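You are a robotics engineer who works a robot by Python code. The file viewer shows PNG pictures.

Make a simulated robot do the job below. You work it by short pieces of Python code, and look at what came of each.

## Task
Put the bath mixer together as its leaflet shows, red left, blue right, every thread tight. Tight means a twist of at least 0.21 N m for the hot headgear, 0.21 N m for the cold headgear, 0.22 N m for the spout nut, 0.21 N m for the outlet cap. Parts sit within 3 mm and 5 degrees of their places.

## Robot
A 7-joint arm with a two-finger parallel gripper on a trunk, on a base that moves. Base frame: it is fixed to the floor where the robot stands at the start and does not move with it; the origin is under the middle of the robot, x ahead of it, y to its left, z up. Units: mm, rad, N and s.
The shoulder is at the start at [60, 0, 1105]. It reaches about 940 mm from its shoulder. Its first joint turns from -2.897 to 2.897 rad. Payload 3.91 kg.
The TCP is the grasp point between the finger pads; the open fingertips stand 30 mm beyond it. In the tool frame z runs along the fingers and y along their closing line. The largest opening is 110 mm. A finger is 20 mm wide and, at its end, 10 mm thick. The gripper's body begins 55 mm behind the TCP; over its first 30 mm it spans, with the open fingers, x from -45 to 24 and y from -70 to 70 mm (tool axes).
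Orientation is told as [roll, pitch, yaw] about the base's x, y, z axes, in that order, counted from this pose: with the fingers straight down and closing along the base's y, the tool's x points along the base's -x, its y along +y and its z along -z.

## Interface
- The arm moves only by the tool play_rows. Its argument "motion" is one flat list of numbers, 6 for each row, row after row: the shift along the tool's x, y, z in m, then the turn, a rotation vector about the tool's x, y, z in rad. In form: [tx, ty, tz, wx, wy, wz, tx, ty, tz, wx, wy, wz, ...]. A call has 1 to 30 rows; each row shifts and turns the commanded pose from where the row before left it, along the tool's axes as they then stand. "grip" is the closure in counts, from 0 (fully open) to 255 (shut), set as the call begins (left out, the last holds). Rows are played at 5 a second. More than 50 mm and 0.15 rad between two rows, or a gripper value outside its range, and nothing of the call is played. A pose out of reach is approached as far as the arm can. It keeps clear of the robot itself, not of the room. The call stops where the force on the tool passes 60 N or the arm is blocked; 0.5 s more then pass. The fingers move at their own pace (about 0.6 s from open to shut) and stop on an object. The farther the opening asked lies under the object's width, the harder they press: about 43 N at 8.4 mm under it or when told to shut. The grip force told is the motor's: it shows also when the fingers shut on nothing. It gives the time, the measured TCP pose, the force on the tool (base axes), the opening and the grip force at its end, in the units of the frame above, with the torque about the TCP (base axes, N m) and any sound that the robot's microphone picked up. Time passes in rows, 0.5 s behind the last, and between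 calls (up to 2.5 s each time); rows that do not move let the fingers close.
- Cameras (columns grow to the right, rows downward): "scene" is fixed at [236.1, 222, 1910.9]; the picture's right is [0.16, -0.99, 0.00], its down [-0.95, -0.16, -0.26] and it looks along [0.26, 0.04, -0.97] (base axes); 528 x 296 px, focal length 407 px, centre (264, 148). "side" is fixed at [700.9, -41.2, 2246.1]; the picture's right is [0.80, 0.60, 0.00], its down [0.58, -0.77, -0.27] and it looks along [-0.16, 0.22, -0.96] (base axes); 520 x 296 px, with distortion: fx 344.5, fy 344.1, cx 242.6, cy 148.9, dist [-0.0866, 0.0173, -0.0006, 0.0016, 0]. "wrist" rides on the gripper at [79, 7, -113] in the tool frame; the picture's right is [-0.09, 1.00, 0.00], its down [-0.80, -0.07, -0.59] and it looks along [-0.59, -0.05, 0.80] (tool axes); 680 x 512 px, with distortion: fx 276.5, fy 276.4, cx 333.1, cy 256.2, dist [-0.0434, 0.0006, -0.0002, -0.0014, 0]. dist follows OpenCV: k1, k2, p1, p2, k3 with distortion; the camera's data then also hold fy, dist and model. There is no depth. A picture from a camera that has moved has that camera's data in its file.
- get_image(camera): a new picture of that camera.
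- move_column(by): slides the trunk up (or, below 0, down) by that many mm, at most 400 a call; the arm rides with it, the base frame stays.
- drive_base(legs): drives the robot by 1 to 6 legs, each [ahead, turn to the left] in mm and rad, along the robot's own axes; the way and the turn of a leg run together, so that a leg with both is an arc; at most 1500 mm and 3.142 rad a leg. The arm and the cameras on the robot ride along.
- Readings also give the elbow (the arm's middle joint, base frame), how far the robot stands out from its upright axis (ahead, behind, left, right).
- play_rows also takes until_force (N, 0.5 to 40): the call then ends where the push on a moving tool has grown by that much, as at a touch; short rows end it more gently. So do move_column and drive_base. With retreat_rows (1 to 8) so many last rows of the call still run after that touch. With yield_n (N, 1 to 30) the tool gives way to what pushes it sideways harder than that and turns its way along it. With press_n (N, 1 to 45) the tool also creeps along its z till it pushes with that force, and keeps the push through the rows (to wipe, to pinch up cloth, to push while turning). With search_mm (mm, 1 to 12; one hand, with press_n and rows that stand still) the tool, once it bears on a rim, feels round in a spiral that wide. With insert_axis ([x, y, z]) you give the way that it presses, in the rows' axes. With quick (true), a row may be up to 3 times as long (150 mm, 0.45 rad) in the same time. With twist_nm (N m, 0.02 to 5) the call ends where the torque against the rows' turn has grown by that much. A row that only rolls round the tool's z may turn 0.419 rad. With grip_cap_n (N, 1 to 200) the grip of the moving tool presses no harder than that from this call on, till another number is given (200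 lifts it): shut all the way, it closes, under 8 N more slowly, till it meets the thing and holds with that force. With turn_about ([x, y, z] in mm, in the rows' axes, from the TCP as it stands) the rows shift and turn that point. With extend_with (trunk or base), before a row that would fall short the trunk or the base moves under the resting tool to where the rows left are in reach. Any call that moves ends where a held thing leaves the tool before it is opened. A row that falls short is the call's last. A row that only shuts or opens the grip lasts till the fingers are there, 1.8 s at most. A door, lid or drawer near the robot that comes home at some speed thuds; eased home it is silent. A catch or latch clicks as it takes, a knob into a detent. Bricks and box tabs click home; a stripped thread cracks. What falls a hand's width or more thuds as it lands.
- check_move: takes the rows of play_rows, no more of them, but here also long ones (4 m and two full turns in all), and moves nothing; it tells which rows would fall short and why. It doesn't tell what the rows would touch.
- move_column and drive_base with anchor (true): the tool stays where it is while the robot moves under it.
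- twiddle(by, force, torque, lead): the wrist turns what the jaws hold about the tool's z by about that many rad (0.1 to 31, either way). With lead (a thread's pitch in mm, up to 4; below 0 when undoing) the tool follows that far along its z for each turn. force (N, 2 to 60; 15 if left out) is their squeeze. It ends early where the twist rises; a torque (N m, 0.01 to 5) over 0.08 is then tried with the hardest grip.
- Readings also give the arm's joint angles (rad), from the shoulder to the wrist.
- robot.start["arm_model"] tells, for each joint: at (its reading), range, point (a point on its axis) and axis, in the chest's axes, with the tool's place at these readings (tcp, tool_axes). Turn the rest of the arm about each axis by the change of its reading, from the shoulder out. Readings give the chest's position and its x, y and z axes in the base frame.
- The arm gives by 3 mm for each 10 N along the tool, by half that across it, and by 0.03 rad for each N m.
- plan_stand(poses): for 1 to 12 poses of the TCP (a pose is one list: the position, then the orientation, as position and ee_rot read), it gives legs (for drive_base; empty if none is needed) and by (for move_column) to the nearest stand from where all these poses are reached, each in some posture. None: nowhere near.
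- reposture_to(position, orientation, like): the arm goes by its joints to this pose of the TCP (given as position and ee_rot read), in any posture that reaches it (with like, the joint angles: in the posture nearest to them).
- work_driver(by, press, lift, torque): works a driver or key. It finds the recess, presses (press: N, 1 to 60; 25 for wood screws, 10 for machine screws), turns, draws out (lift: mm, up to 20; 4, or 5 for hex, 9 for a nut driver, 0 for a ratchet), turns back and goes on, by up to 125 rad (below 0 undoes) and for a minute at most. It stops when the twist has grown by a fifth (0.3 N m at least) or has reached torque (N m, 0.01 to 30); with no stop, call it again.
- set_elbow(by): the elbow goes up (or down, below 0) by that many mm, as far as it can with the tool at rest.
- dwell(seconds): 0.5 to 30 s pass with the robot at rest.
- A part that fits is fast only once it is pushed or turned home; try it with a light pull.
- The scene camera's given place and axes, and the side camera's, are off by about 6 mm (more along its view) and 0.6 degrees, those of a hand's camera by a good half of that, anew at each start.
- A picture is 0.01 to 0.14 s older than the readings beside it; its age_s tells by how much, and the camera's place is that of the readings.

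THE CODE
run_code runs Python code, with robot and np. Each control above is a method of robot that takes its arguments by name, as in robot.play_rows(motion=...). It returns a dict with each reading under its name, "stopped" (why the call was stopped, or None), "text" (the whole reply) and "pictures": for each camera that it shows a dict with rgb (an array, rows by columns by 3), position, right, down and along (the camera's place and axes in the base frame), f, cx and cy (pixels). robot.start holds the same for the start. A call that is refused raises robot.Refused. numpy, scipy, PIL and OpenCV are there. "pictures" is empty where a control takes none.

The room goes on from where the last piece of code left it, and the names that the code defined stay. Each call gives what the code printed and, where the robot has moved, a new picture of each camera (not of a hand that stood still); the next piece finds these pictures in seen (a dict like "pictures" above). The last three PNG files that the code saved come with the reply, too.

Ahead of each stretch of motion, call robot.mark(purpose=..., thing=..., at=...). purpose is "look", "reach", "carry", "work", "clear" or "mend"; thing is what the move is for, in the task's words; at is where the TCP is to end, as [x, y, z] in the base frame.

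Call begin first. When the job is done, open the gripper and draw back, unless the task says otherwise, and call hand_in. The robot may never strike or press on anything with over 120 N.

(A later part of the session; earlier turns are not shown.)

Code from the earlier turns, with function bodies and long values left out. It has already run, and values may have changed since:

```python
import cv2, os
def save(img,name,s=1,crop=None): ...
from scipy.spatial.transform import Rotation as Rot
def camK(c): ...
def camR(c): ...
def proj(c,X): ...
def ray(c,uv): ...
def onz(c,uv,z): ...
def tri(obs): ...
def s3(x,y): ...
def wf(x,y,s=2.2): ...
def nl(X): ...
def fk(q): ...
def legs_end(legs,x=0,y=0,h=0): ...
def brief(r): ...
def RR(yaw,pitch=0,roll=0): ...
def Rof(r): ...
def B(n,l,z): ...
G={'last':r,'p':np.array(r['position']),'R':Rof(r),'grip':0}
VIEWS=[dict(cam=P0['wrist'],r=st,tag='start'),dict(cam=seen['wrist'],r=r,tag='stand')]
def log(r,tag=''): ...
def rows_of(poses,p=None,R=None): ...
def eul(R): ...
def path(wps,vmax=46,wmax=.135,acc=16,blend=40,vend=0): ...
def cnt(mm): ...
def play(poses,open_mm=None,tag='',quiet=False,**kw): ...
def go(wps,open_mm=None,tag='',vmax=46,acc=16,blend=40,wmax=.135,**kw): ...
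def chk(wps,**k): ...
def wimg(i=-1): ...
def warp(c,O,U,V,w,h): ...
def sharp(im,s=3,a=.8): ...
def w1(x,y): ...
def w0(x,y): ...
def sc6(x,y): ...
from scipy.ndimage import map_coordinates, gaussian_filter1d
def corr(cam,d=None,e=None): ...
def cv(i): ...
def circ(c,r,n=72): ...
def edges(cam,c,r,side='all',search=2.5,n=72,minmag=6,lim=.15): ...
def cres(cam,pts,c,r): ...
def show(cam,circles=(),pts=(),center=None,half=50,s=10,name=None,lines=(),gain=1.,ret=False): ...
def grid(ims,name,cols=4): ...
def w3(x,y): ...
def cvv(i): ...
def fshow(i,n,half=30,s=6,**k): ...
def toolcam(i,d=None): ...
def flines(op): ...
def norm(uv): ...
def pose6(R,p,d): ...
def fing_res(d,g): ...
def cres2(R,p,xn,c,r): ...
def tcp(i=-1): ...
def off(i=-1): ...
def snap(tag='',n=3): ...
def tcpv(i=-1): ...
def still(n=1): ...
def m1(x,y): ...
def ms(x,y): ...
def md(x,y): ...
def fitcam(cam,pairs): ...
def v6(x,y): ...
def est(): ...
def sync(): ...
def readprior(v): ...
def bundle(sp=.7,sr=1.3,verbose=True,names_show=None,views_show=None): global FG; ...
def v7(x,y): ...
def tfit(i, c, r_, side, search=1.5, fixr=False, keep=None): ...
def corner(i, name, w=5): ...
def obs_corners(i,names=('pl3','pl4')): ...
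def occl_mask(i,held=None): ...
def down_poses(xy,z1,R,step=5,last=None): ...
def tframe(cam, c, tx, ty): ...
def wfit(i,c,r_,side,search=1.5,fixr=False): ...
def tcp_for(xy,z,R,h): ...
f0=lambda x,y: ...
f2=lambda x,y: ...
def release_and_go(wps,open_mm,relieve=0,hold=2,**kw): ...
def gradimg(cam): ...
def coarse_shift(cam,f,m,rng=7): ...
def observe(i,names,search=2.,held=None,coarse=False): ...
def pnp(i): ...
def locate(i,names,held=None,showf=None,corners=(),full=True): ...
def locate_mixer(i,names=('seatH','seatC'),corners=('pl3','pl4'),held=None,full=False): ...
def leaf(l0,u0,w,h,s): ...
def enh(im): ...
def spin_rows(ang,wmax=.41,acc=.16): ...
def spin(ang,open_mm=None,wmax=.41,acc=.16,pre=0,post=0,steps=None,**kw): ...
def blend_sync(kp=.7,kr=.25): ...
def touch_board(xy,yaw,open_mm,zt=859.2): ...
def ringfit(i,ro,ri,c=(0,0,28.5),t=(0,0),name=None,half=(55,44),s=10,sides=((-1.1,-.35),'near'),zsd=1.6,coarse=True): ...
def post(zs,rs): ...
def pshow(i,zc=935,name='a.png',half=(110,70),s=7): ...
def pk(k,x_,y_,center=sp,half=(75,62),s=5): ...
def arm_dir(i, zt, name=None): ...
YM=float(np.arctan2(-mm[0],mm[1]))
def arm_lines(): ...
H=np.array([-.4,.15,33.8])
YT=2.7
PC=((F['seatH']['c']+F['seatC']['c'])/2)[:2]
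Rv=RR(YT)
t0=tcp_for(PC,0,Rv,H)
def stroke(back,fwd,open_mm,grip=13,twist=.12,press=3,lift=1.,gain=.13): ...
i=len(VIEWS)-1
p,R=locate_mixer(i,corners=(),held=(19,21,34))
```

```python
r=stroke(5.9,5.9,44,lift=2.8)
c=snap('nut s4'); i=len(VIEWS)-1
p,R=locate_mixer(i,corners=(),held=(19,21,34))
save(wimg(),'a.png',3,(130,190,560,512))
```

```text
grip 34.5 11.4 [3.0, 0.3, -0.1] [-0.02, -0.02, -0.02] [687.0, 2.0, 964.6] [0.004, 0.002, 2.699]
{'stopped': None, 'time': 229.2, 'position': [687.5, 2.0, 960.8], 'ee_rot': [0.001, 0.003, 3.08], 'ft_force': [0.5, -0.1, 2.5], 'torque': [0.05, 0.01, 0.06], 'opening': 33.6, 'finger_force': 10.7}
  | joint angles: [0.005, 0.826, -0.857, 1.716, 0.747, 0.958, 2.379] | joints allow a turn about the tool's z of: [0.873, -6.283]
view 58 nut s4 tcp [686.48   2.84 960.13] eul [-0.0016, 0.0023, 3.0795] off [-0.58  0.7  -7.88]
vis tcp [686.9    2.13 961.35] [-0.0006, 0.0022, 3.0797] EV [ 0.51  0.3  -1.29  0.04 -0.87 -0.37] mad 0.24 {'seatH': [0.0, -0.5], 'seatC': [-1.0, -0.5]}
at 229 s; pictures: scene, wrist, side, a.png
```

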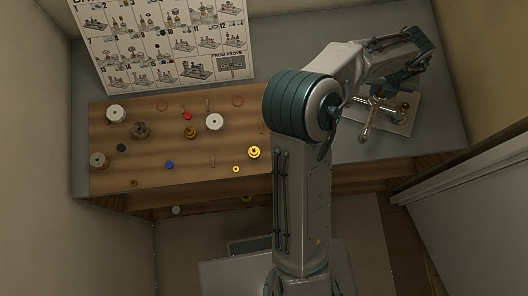

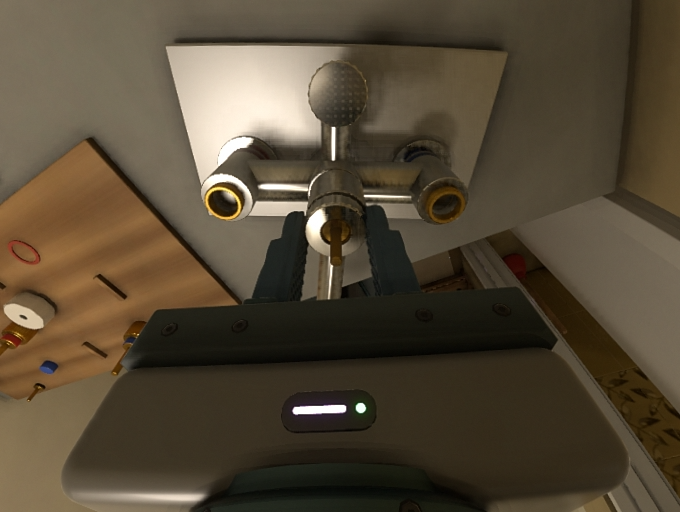

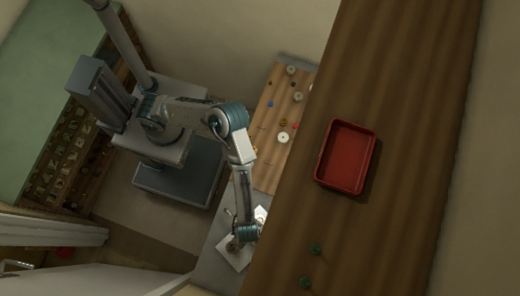

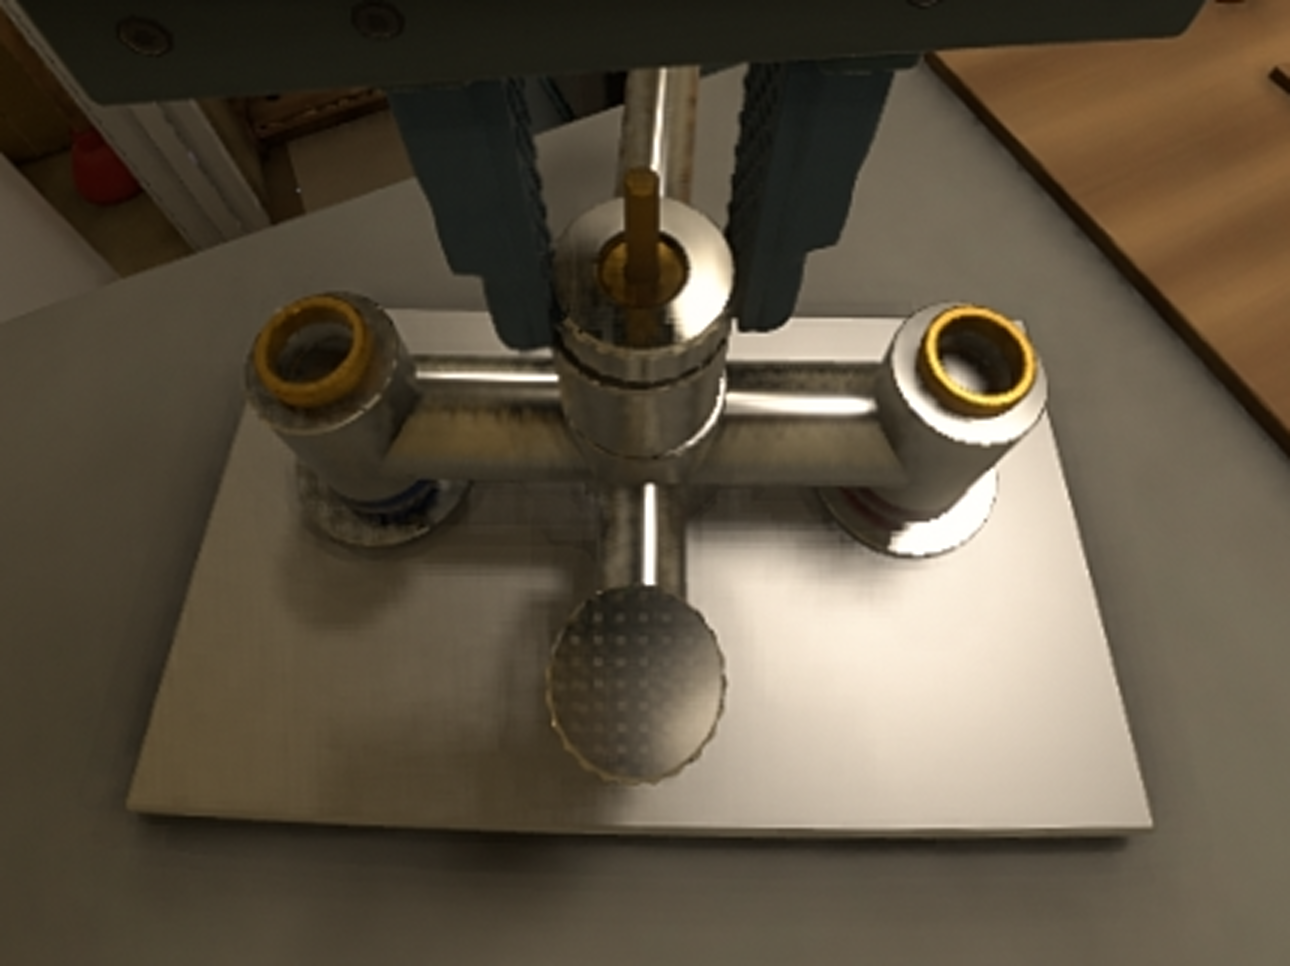

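```python
def spout_angle(i,xs=(45,60,75),name=None):
    cam=cvv(i); out=[]; im=cam['rgb'].astype(float); m=occl_mask(i)
    fw=np.array([-np.cos(YM),-np.sin(YM),0]); sd_=np.array([np.sin(YM),-np.cos(YM),0]) # sd_: anticlockwise of fw
    s=np.arange(-30,30.01,.1); rows=[]
    for x_ in np.arange(20,110,1.):
        X=np.r_[PC,915+(x_-22)*.1]+fw*x_+s[:,None]*sd_; uv=proj(cam,X)
        rows.append(np.stack([map_coordinates(im[...,k],[uv[:,1],uv[:,0]],order=1,mode='constant') for k in range(3)],-1))
    A=cv2.resize(np.array(rows).astype(np.uint8),None,fx=.8,fy=8,interpolation=cv2.INTER_LINEAR)
    A=(255*(A/255.)**.8).astype(np.uint8)
    for y_ in (-9,0,9): A[::6,int((y_+30)*8)]=(0,255,0)
    return A
grid([spout_angle(k) for k in (51,57,58)],'a.png',3)
grid([show(cvv(k),[(np.r_[PC,z_],17.3) for z_ in (942.4,929.7)]+[(np.r_[PC,929.6],18.8)],center=np.r_[PC,935],half=(44,44),s=8,gain=1.4) for k in (57,58)],'b.png',2)
for k in (55,56,57,58):
    a=wfit(k,np.r_[PC,943],17.2,'far',2.); b=wfit(k,np.r_[PC,943],8.8,'all',2.5); print(k,a[0],round(a[1],2),b[0],round(b[1],2))
```

```text
55 [686.57   1.87 943.  ] 15.31 [686.59   3.55 943.  ] 10.06
56 [685.06   2.41 943.  ] 17.03 [685.08   2.39 943.  ] 9.07
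57 [687.08   2.04 943.  ] 16.94 [686.83   2.04 943.  ] 8.92
58 [687.42   2.1  943.  ] 16.47 [687.55   2.06 943.  ] 8.77
at 229 s; pictures: a.png, b.png
```

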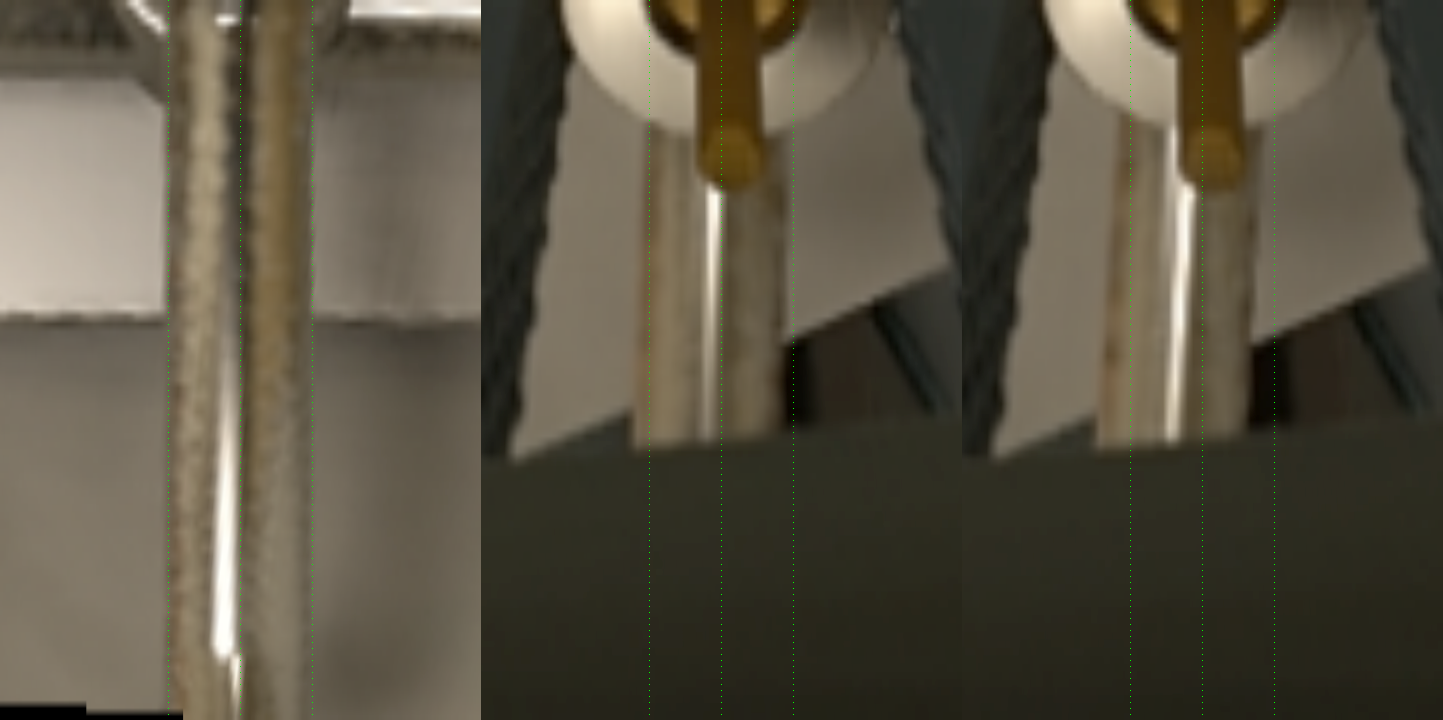

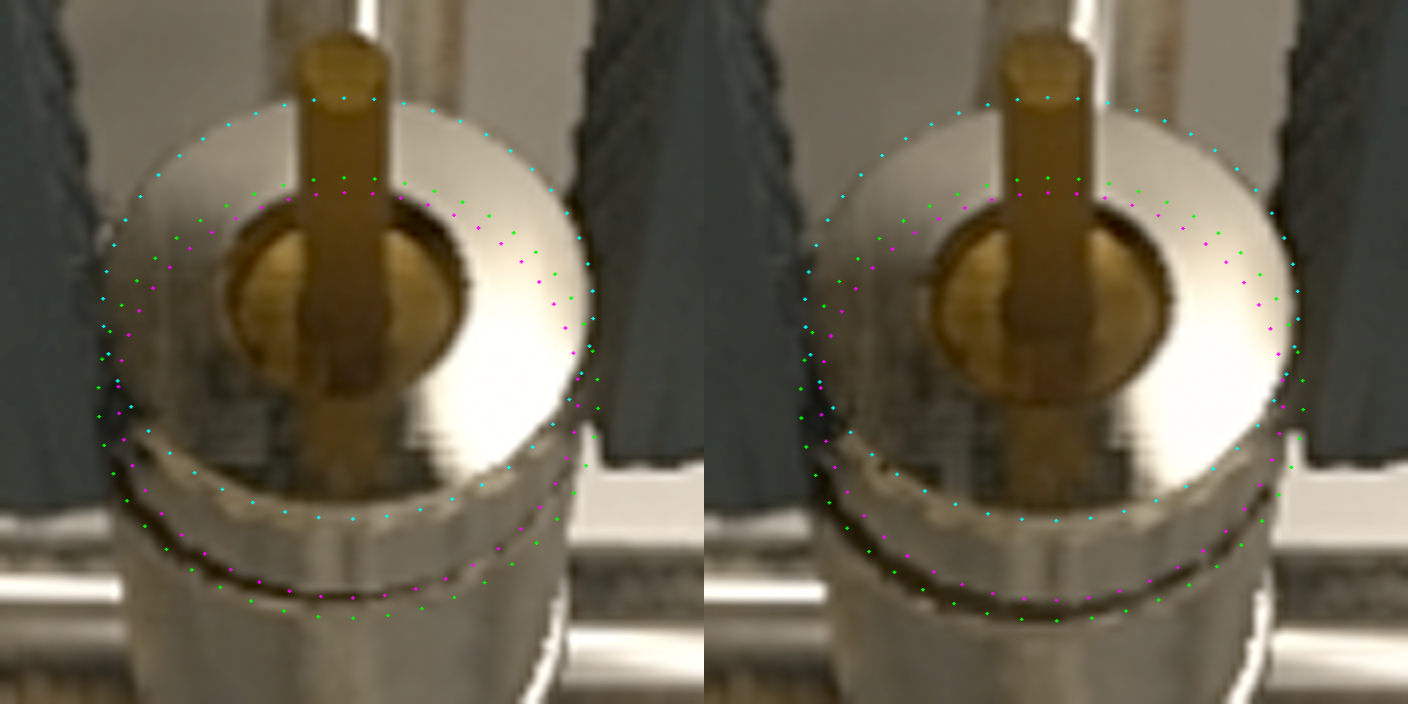

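```python
r=stroke(4.1,1.0,44,lift=4.0,grip=18,press=1.5)
c=snap('nut s5'); i=len(VIEWS)-1
p,R=locate_mixer(i,corners=('pl1','pl2'),held=(19,21,34))
grid([spout_angle(k) for k in (58,i)],'a.png',2)
```

```text
grip 33.9 17.1 [-0.8, 2.4, 0.6] [0.03, -0.02, -0.01] [687.8, 2.8, 964.6] [-0.003, -0.002, 0.904]
{'stopped': 'stopped in row 5: the torque grew by the amount asked; the commanded pose is now the measured one', 'time': 235.2, 'position': [688.1, 2.3, 964.3], 'ee_rot': [-0.002, -0.003, 0.112], 'ft_force': [-0.1, 0.3, 0.1], 'torque': [0.09, 0.0, 0.03], 'opening': 33.4, 'finger_force': 15.5}
  | joint angles: [0.532, 0.637, -0.077, 1.712, 0.063, 0.792, -0.417] | joints allow a turn about the tool's z of: [4.189, -3.491] | stopped in row 5: the torque grew by the amount asked; the commanded pose is now the measured one
view 59 nut s5 tcp [689.26   2.29 965.1 ] eul [-0.0006, -0.0038, 0.1113] off [ 2.2   0.15 -2.9 ]
vis tcp [688.02   2.15 964.57] [-0.0021, -0.0021, 0.1127] EV [-0.05 -1.1  -0.31 -1.51  0.45  2.1 ] mad 0.21 {'seatH': [0.0, 1.0], 'seatC': [0.5, 1.0]}
at 235 s; pictures: scene, wrist, side, a.png
```

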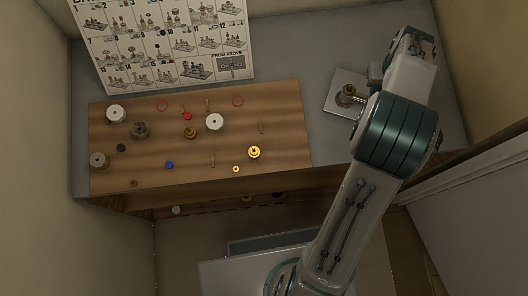

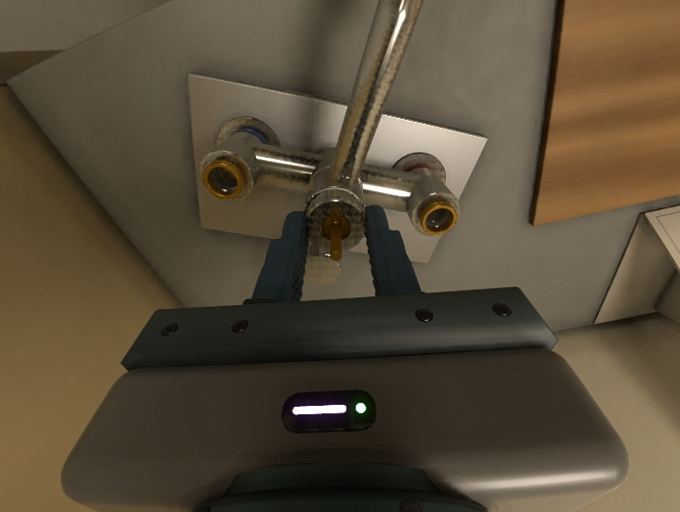

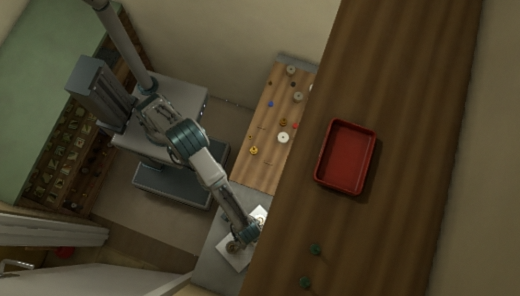

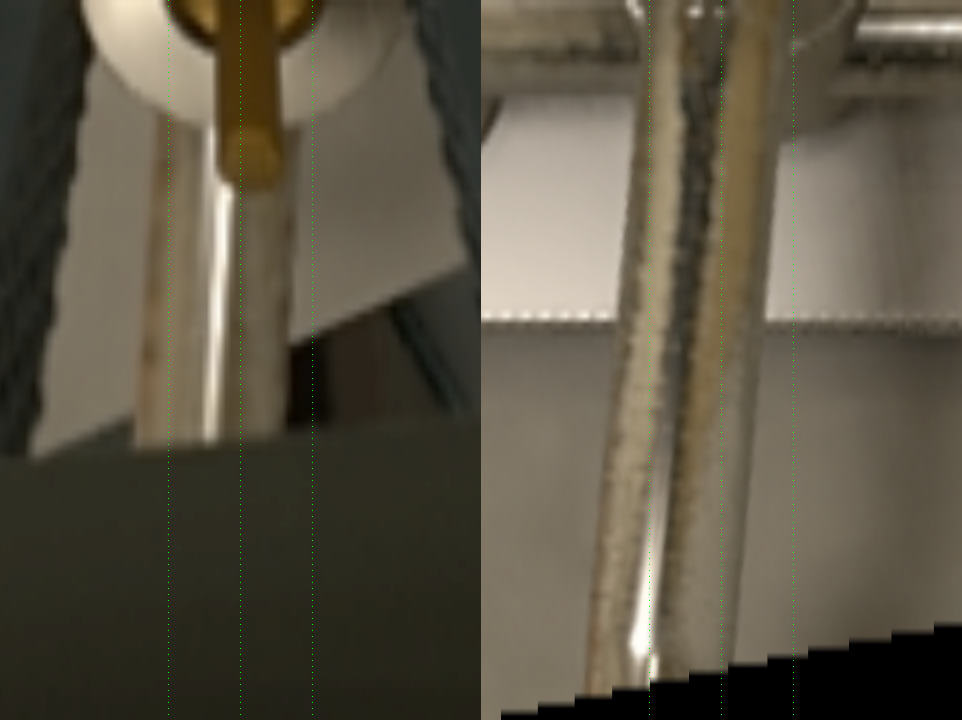

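```python
G['p']=p.copy(); G['R']=Rot.from_rotvec([.0005,-.0005,0]).as_matrix()@R
robot.mark(purpose='mend',thing='swivel the spout back to the front',at=[687.2,2.2,941])
c3=lambda z:np.r_[PC,z]
r=release_and_go([(c3(964),.85),(c3(941.5),.89)],110,hold=1,blend=4,wmax=.145)
c=snap('spout finger'); i=len(VIEWS)-1
p,R=locate_mixer(i,corners=())
save(wimg(),'a.png',3,(80,190,600,512))
```

```text
{'stopped': None, 'time': 238.1, 'position': [687.7, 1.3, 940.5], 'ee_rot': [0.001, 0.0, 0.893], 'ft_force': [0.4, 0.7, -0.7], 'torque': [-0.01, -0.02, -0.01], 'opening': 109.8, 'finger_force': 0.0}
  | joint angles: [0.672, 0.681, 0.112, 1.719, -0.103, 0.747, -1.066] | joints allow a turn about the tool's z of: [4.887, -2.618]
  meas-cmd [ 0.57 -0.91 -1.  ] [0.6 0.8 3. ]
view 60 spout finger tcp [689.51   3.25 940.26] eul [0.0002, -0.0007, 0.8911] off [ 2.38  1.04 -1.24]
vis tcp [688.4    2.03 940.58] [-0.0003, 0.0006, 0.8928] EV [-0.13 -0.95 -1.24 -1.33 -0.56  1.76] mad 0.21 {'seatH': [0.0, 0.5], 'seatC': [1.0, 1.5]}
at 238 s; pictures: scene, wrist, side, a.png
```

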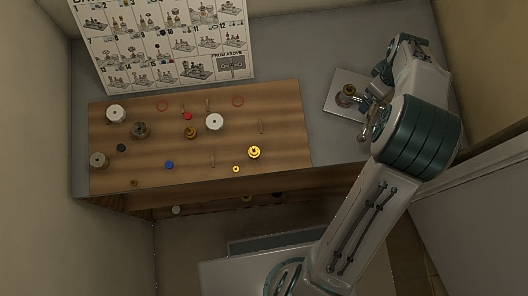

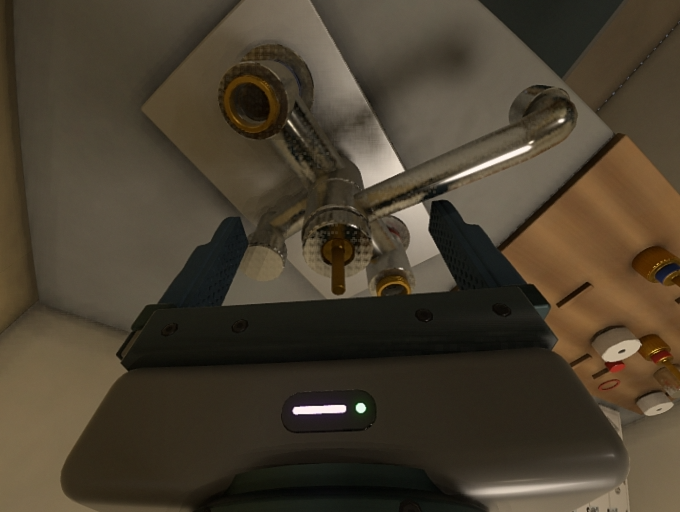

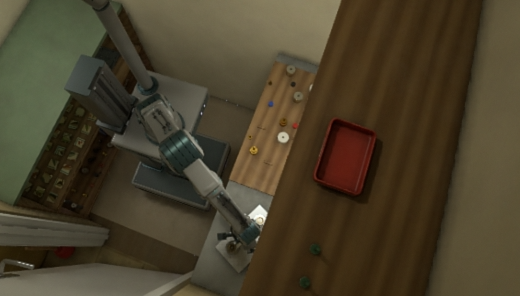

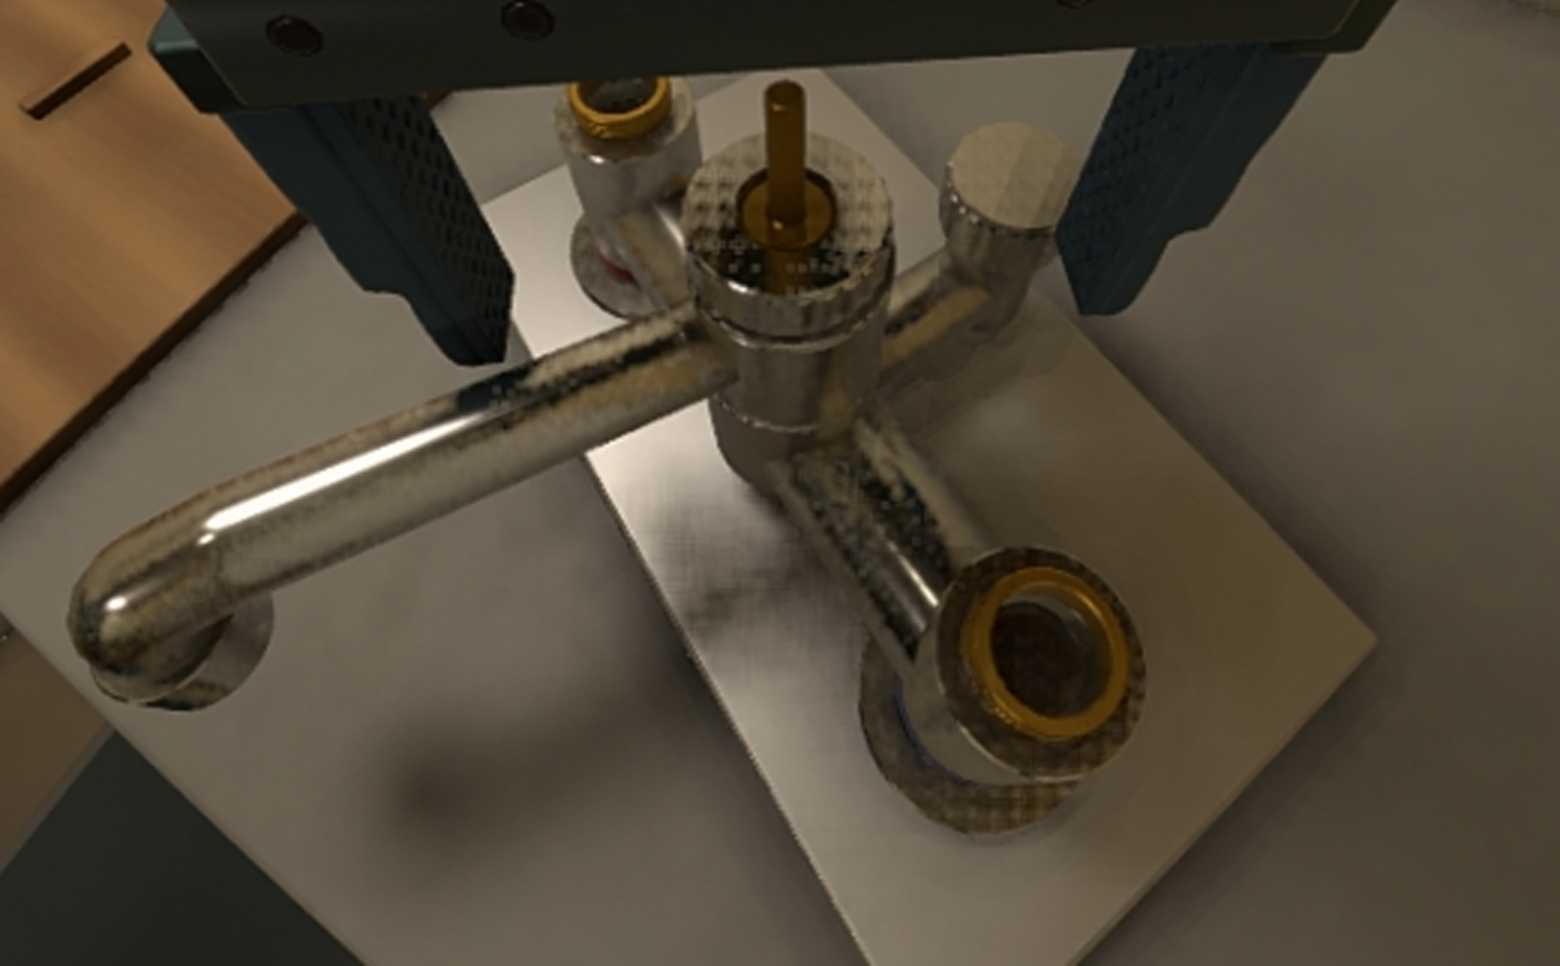

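```python
r=spin(0,steps=[-.05,-.05,-.04,-.03,-.02],twist_nm=.3)
c=snap('spout pushed'); i=len(VIEWS)-1
p,R=locate_mixer(i,corners=())
def nozzle(ang,z): return np.r_[PC+119.5*np.array([np.cos(np.pi+YM+ang),np.sin(np.pi+YM+ang)]),z]
grid([show(cvv(k),[(nozzle(a_,893),11)],center=nozzle(0,900),half=(55,50),s=7,gain=1.3) for k,a_ in ((60,-.075),(i,.02))],'a.png',2)
grid([spout_angle(k) for k in (60,i)],'b.png',2)
```

```text
{'stopped': 'stopped in row 5: the torque grew by the amount asked; the commanded pose is now the measured one', 'time': 239.6, 'position': [687.3, 5.3, 940.8], 'ee_rot': [0.005, -0.009, 1.046], 'ft_force': [0.9, 1.2, 0.0], 'torque': [0.06, 0.01, -0.13], 'opening': 109.8, 'finger_force': 0.6}
  | joint angles: [0.703, 0.682, 0.159, 1.719, -0.131, 0.752, -1.197] | joints allow a turn about the tool's z of: [5.061, -2.443] | stopped in row 5: the torque grew by the amount asked; the commanded pose is now the measured one
view 61 spout pushed tcp [689.56   7.   940.31] eul [0.0024, -0.0104, 1.0466] off [ 2.43  4.79 -1.19]
vis tcp [688.57   5.48 941.33] [0.0025, -0.0089, 1.0472] EV [-0.11 -0.63 -1.9  -1.44 -0.37  0.57] mad 0.37 {'seatH': [0.0, 0.0], 'seatC': [2.0, 1.5]}
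at 240 s; pictures: scene, wrist, side, a.png, b.png
```

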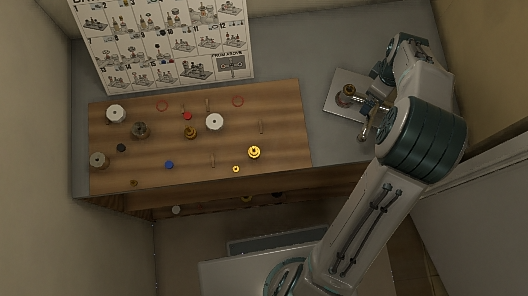

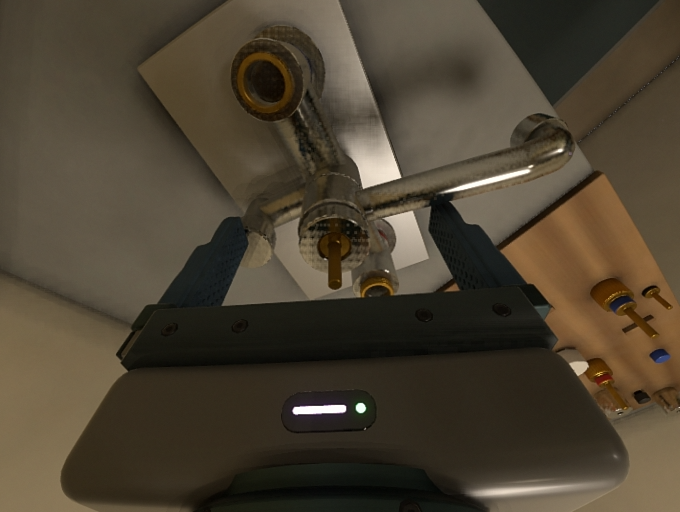

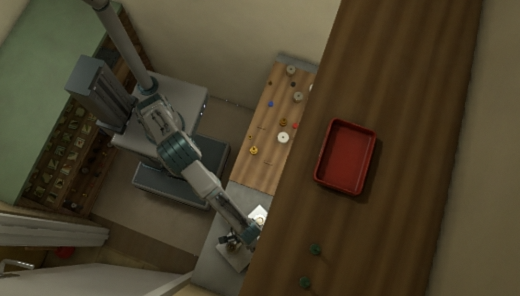

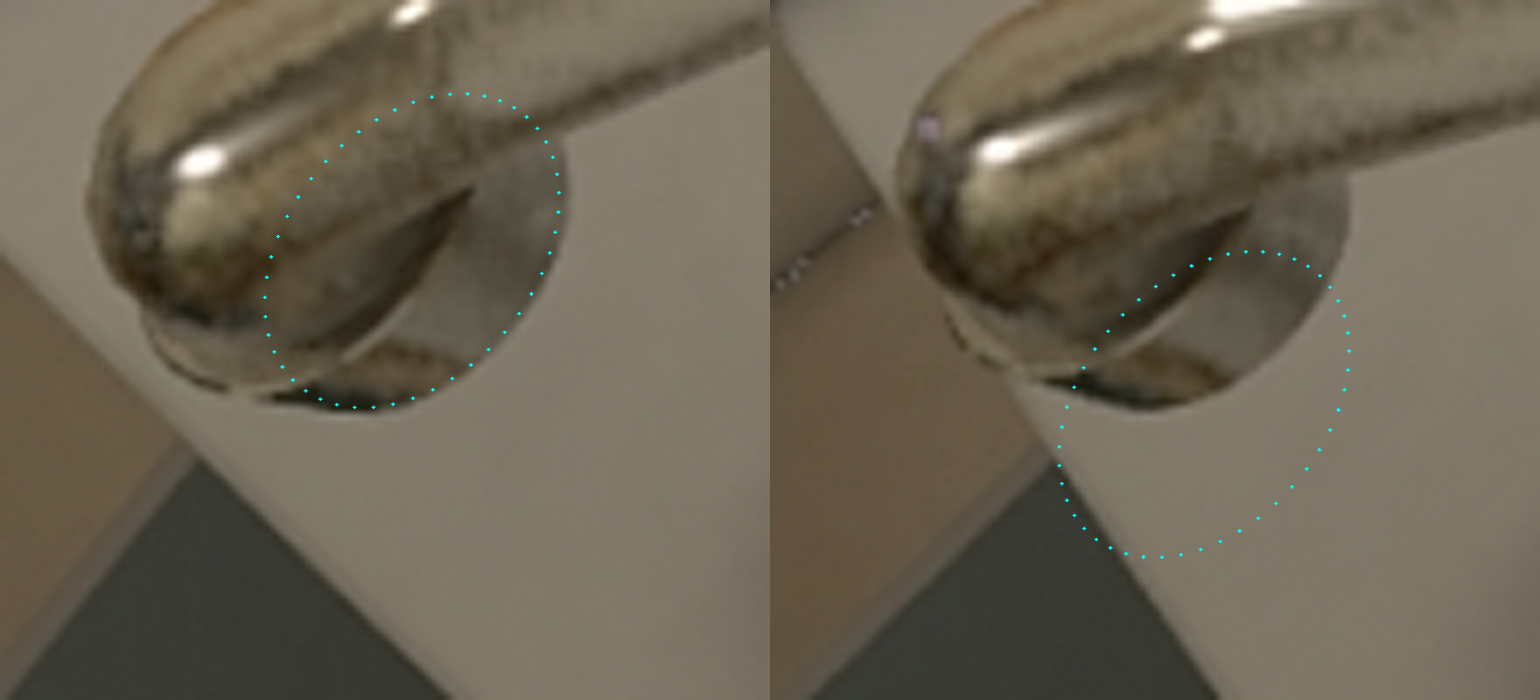

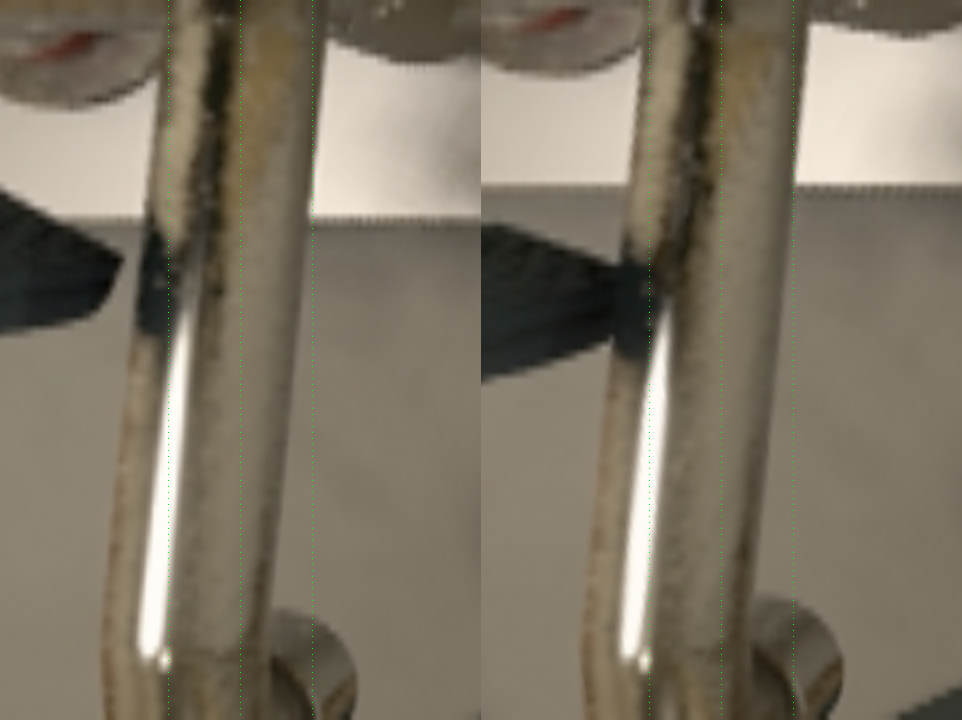

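```python
G['p']=np.array([688.2,5.3,941.]); G['R']=RR(1.047,-.007,.003)
robot.mark(purpose='mend',thing='slacken the spout nut to swivel the spout',at=[687.2,2.2,964.5])
c3=lambda z:np.r_[PC,z]
r=go([(c3(945),.93),(c3(964.5),.85)],blend=4)
r=spin(1.55,open_mm=44)
r=play(still(1),open_mm=0,grip_cap_n=20)
r=spin(-1.6,wmax=.3,acc=.12)
c=snap('nut slack'); i=len(VIEWS)-1
p,R=locate_mixer(i,corners=('pl2','pl3'),held=(19,21,34))
grid([show(cvv(i),[(nozzle(a_,893),11) for a_ in (-.075,-.04,0)],center=nozzle(0,900),half=(55,50),s=7,gain=1.3)],'a.png',1)
```

```text
{'stopped': None, 'time': 240.7, 'position': [687.4, 1.7, 967.8], 'ee_rot': [0.001, -0.001, 0.855], 'ft_force': [0.5, 0.7, 0.6], 'torque': [-0.03, -0.01, -0.02], 'opening': 109.8, 'finger_force': 0.1}
  | joint angles: [0.67, 0.637, 0.108, 1.712, -0.091, 0.798, -1.04] | joints allow a turn about the tool's z of: [4.887, -2.618]
  meas-cmd [ 0.27 -0.51  3.3 ] [1.4 0.1 5. ]
{'stopped': None, 'time': 242.5, 'position': [687.7, 1.9, 967.9], 'ee_rot': [0.002, -0.003, -0.701], 'ft_force': [-0.3, 0.3, -0.1], 'torque': [-0.05, -0.01, 0.0], 'opening': 76.9, 'finger_force': 0.0}
  | joint angles: [0.393, 0.649, -0.274, 1.712, 0.229, 0.808, 0.264] | joints allow a turn about the tool's z of: [3.316, -4.189]
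{'stopped': None, 'time': 245.0, 'position': [687.3, 2.2, 968.0], 'ee_rot': [0.0, -0.001, -0.697], 'ft_force': [0.0, 0.2, 0.2], 'torque': [-0.03, 0.01, 0.06], 'opening': 34.6, 'finger_force': 16.6}
  | mean force: [-0.27, 0.07, -0.08] | joint angles: [0.391, 0.649, -0.274, 1.712, 0.227, 0.81, 0.264] | joints allow a turn about the tool's z of: [3.316, -4.189]
  meas-cmd [ 0.17 -0.01  3.5 ] [-0.6 -0.8  3. ]
{'stopped': None, 'time': 246.8, 'position': [687.5, 1.6, 967.2], 'ee_rot': [0.001, -0.002, 0.903], 'ft_force': [-0.6, 1.0, 5.2], 'torque': [-0.01, 0.05, -0.03], 'opening': 34.4, 'finger_force': 21.5}
  | joint angles: [0.684, 0.637, 0.124, 1.712, -0.098, 0.798, -1.082] | joints allow a turn about the tool's z of: [4.887, -2.618]
view 62 nut slack tcp [687.71   2.32 966.05] eul [-0.0012, -0.003, 0.8995] off [0.59 0.11 1.55]
no corner 62 pl2
vis tcp [687.5    2.33 966.97] [-0.0003, -0.0033, 0.9012] EV [-0.09  0.42 -0.82  0.16 -1.77  0.85] mad 0.21 {'seatH': [0.0, 0.0], 'seatC': [0.0, -0.5]}
at 247 s; pictures: scene, wrist, side, a.png
```

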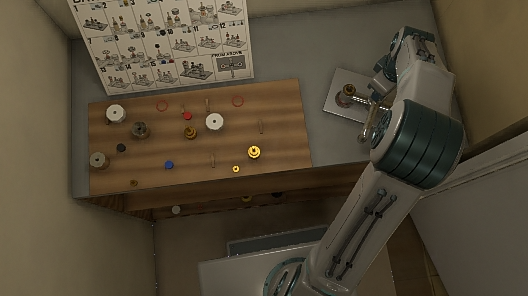

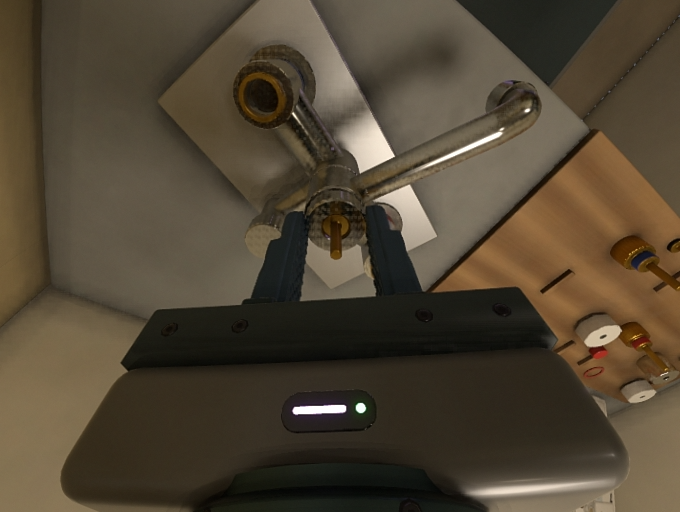

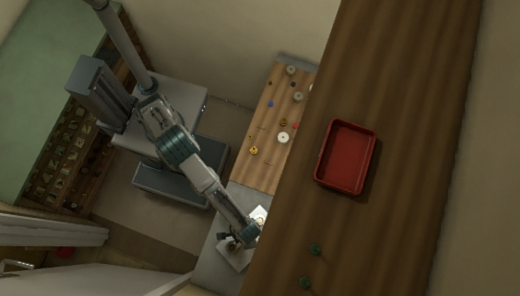

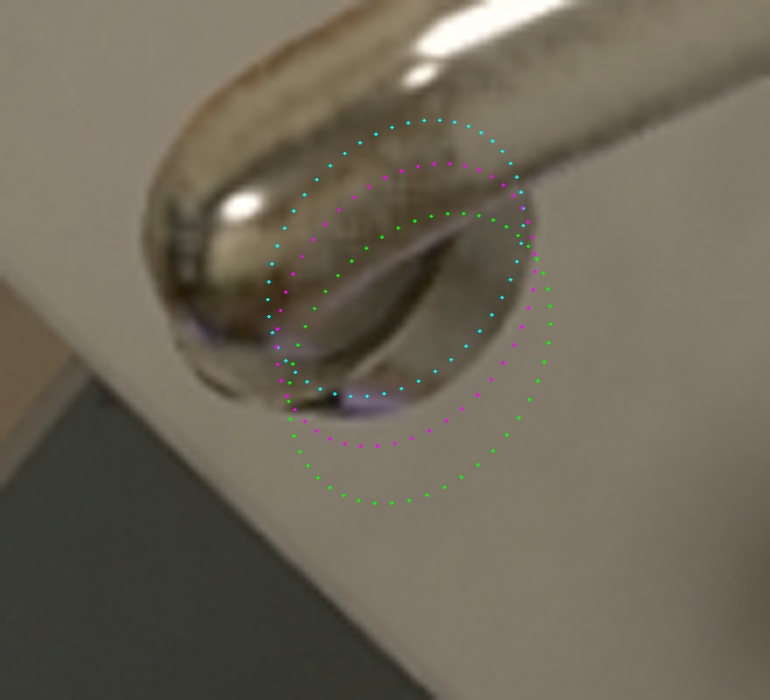

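```python
G['p']=p-[0,0,1.3]; G['R']=Rot.from_rotvec([0,.001,0]).as_matrix()@R
robot.mark(purpose='mend',thing='swivel the spout back to the front',at=[687.2,2.2,941])
r=release_and_go([(c3(941.5),.89)],110,hold=3)
r=spin(0,steps=[-.06,-.05,-.04,-.03,-.02,-.01],twist_nm=.3)
c=snap('spout pushed2'); i=len(VIEWS)-1
p,R=locate_mixer(i,corners=('pl3',))
grid([show(cvv(i),[(nozzle(a_,893),11) for a_ in (-.04,0,.04)],center=nozzle(0,900),half=(55,50),s=7,gain=1.3)],'a.png',1)
```

```text
{'stopped': None, 'time': 249.2, 'position': [687.8, 1.5, 941.6], 'ee_rot': [-0.001, 0.005, 0.892], 'ft_force': [0.1, 1.0, -0.3], 'torque': [0.02, -0.02, 0.01], 'opening': 110.0, 'finger_force': 0.0}
  | joint angles: [0.672, 0.681, 0.112, 1.719, -0.108, 0.749, -1.065] | joints allow a turn about the tool's z of: [4.887, -2.618]
  meas-cmd [ 0.67 -0.71  0.1 ] [-4.5  2.4  2. ]
{'stopped': None, 'time': 250.9, 'position': [687.4, 1.6, 942.0], 'ee_rot': [0.0, 0.004, 1.102], 'ft_force': [0.6, 1.1, -0.1], 'torque': [0.01, -0.03, -0.04], 'opening': 110.0, 'finger_force': 0.1}
  | joint angles: [0.71, 0.684, 0.164, 1.719, -0.155, 0.754, -1.237] | joints allow a turn about the tool's z of: [5.236, -2.443]
view 63 spout pushed2 tcp [688.19   1.76 941.47] eul [0.0005, 0.0029, 1.1031] off [ 1.06 -0.45 -0.03]
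vis tcp [687.14   1.77 942.2 ] [0.0008, 0.0032, 1.103] EV [ 0.87  0.03 -0.91 -0.29 -0.18 -0.25] mad 0.21 {'seatH': [0.0, 0.0], 'seatC': [-1.0, 0.5]}
at 251 s; pictures: scene, wrist, side, a.png
```

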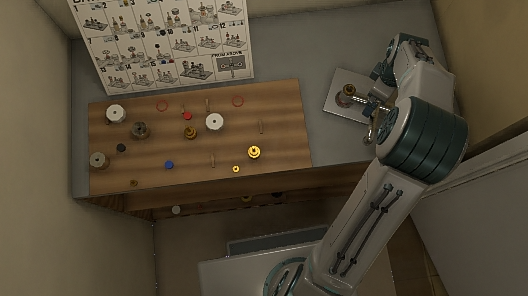

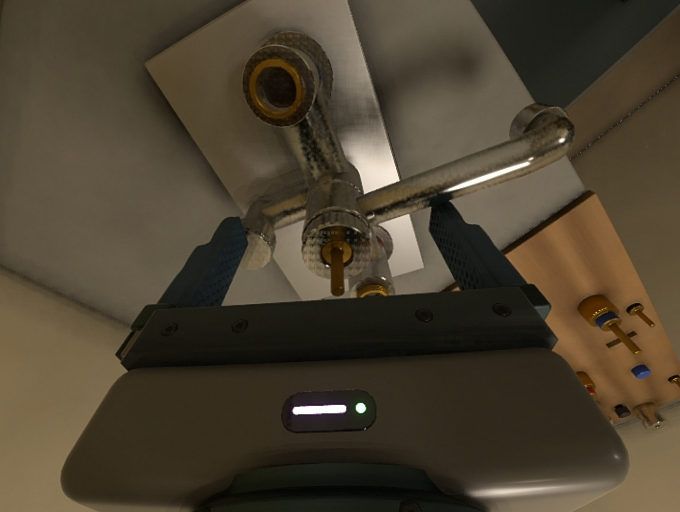

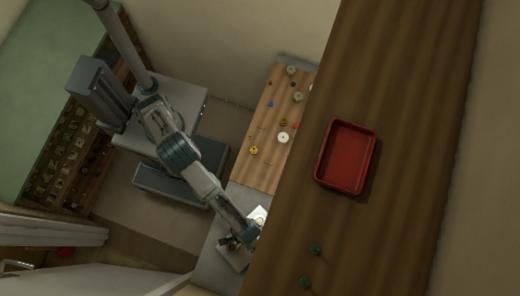

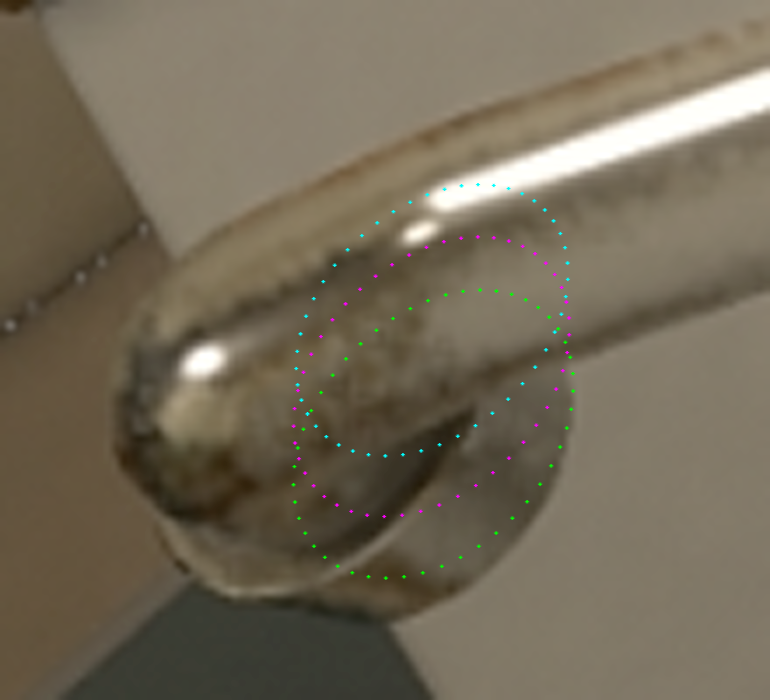

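```python
G['p']=G['p']+.5*(p-G['p'])
r=go([(c3(950),1.03),(c3(966),1.06),(c3(966),1.92),(c3(941.5),1.94)],blend=5,wmax=.145)
r=spin(0,steps=[.05,.04,.025,.015,.01],twist_nm=.3)
c=snap('spout pushed3'); i=len(VIEWS)-1
p,R=locate_mixer(i,corners=())
grid([spout_angle(k) for k in (61,63,i)],'b.png',3)
grid([show(cvv(i),[(nozzle(a_,893),11) for a_ in (-.04,0,.04)],center=nozzle(0,900),half=(55,50),s=7,gain=1.3)],'a.png',1)
```

```text
{'stopped': None, 'time': 253.4, 'position': [688.1, 1.9, 940.9], 'ee_rot': [0.002, 0.005, 1.938], 'ft_force': [0.5, -0.4, -0.6], 'torque': [0.02, -0.01, 0.03], 'opening': 110.0, 'finger_force': 0.0}
  | joint angles: [0.85, 0.705, 0.358, 1.723, -0.34, 0.775, -1.929] | joints allow a turn about the tool's z of: [5.934, -1.571]
  meas-cmd [ 0.97 -0.31 -0.6 ] [-5.4  0.1 -2. ]
{'stopped': None, 'time': 254.7, 'position': [686.4, 2.7, 940.9], 'ee_rot': [0.004, 0.004, 1.805], 'ft_force': [-0.6, -0.1, 1.0], 'torque': [0.01, 0.0, 0.04], 'opening': 110.0, 'finger_force': 0.1}
  | joint angles: [0.826, 0.702, 0.326, 1.723, -0.311, 0.768, -1.817] | joints allow a turn about the tool's z of: [5.934, -1.745]
view 64 spout pushed3 tcp [686.97   2.61 939.32] eul [0.0032, 0.0058, 1.8053] off [-0.16  0.4  -2.18]
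vis tcp [687.35   2.27 941.13] [0.0033, 0.0054, 1.8053] EV [-0.34  0.7  -1.69  0.32 -0.1  -0.16] mad 0.23 {'seatH': [0.0, 0.0], 'seatC': [0.5, 1.5]}
at 255 s; pictures: scene, wrist, side, b.png, a.png
```

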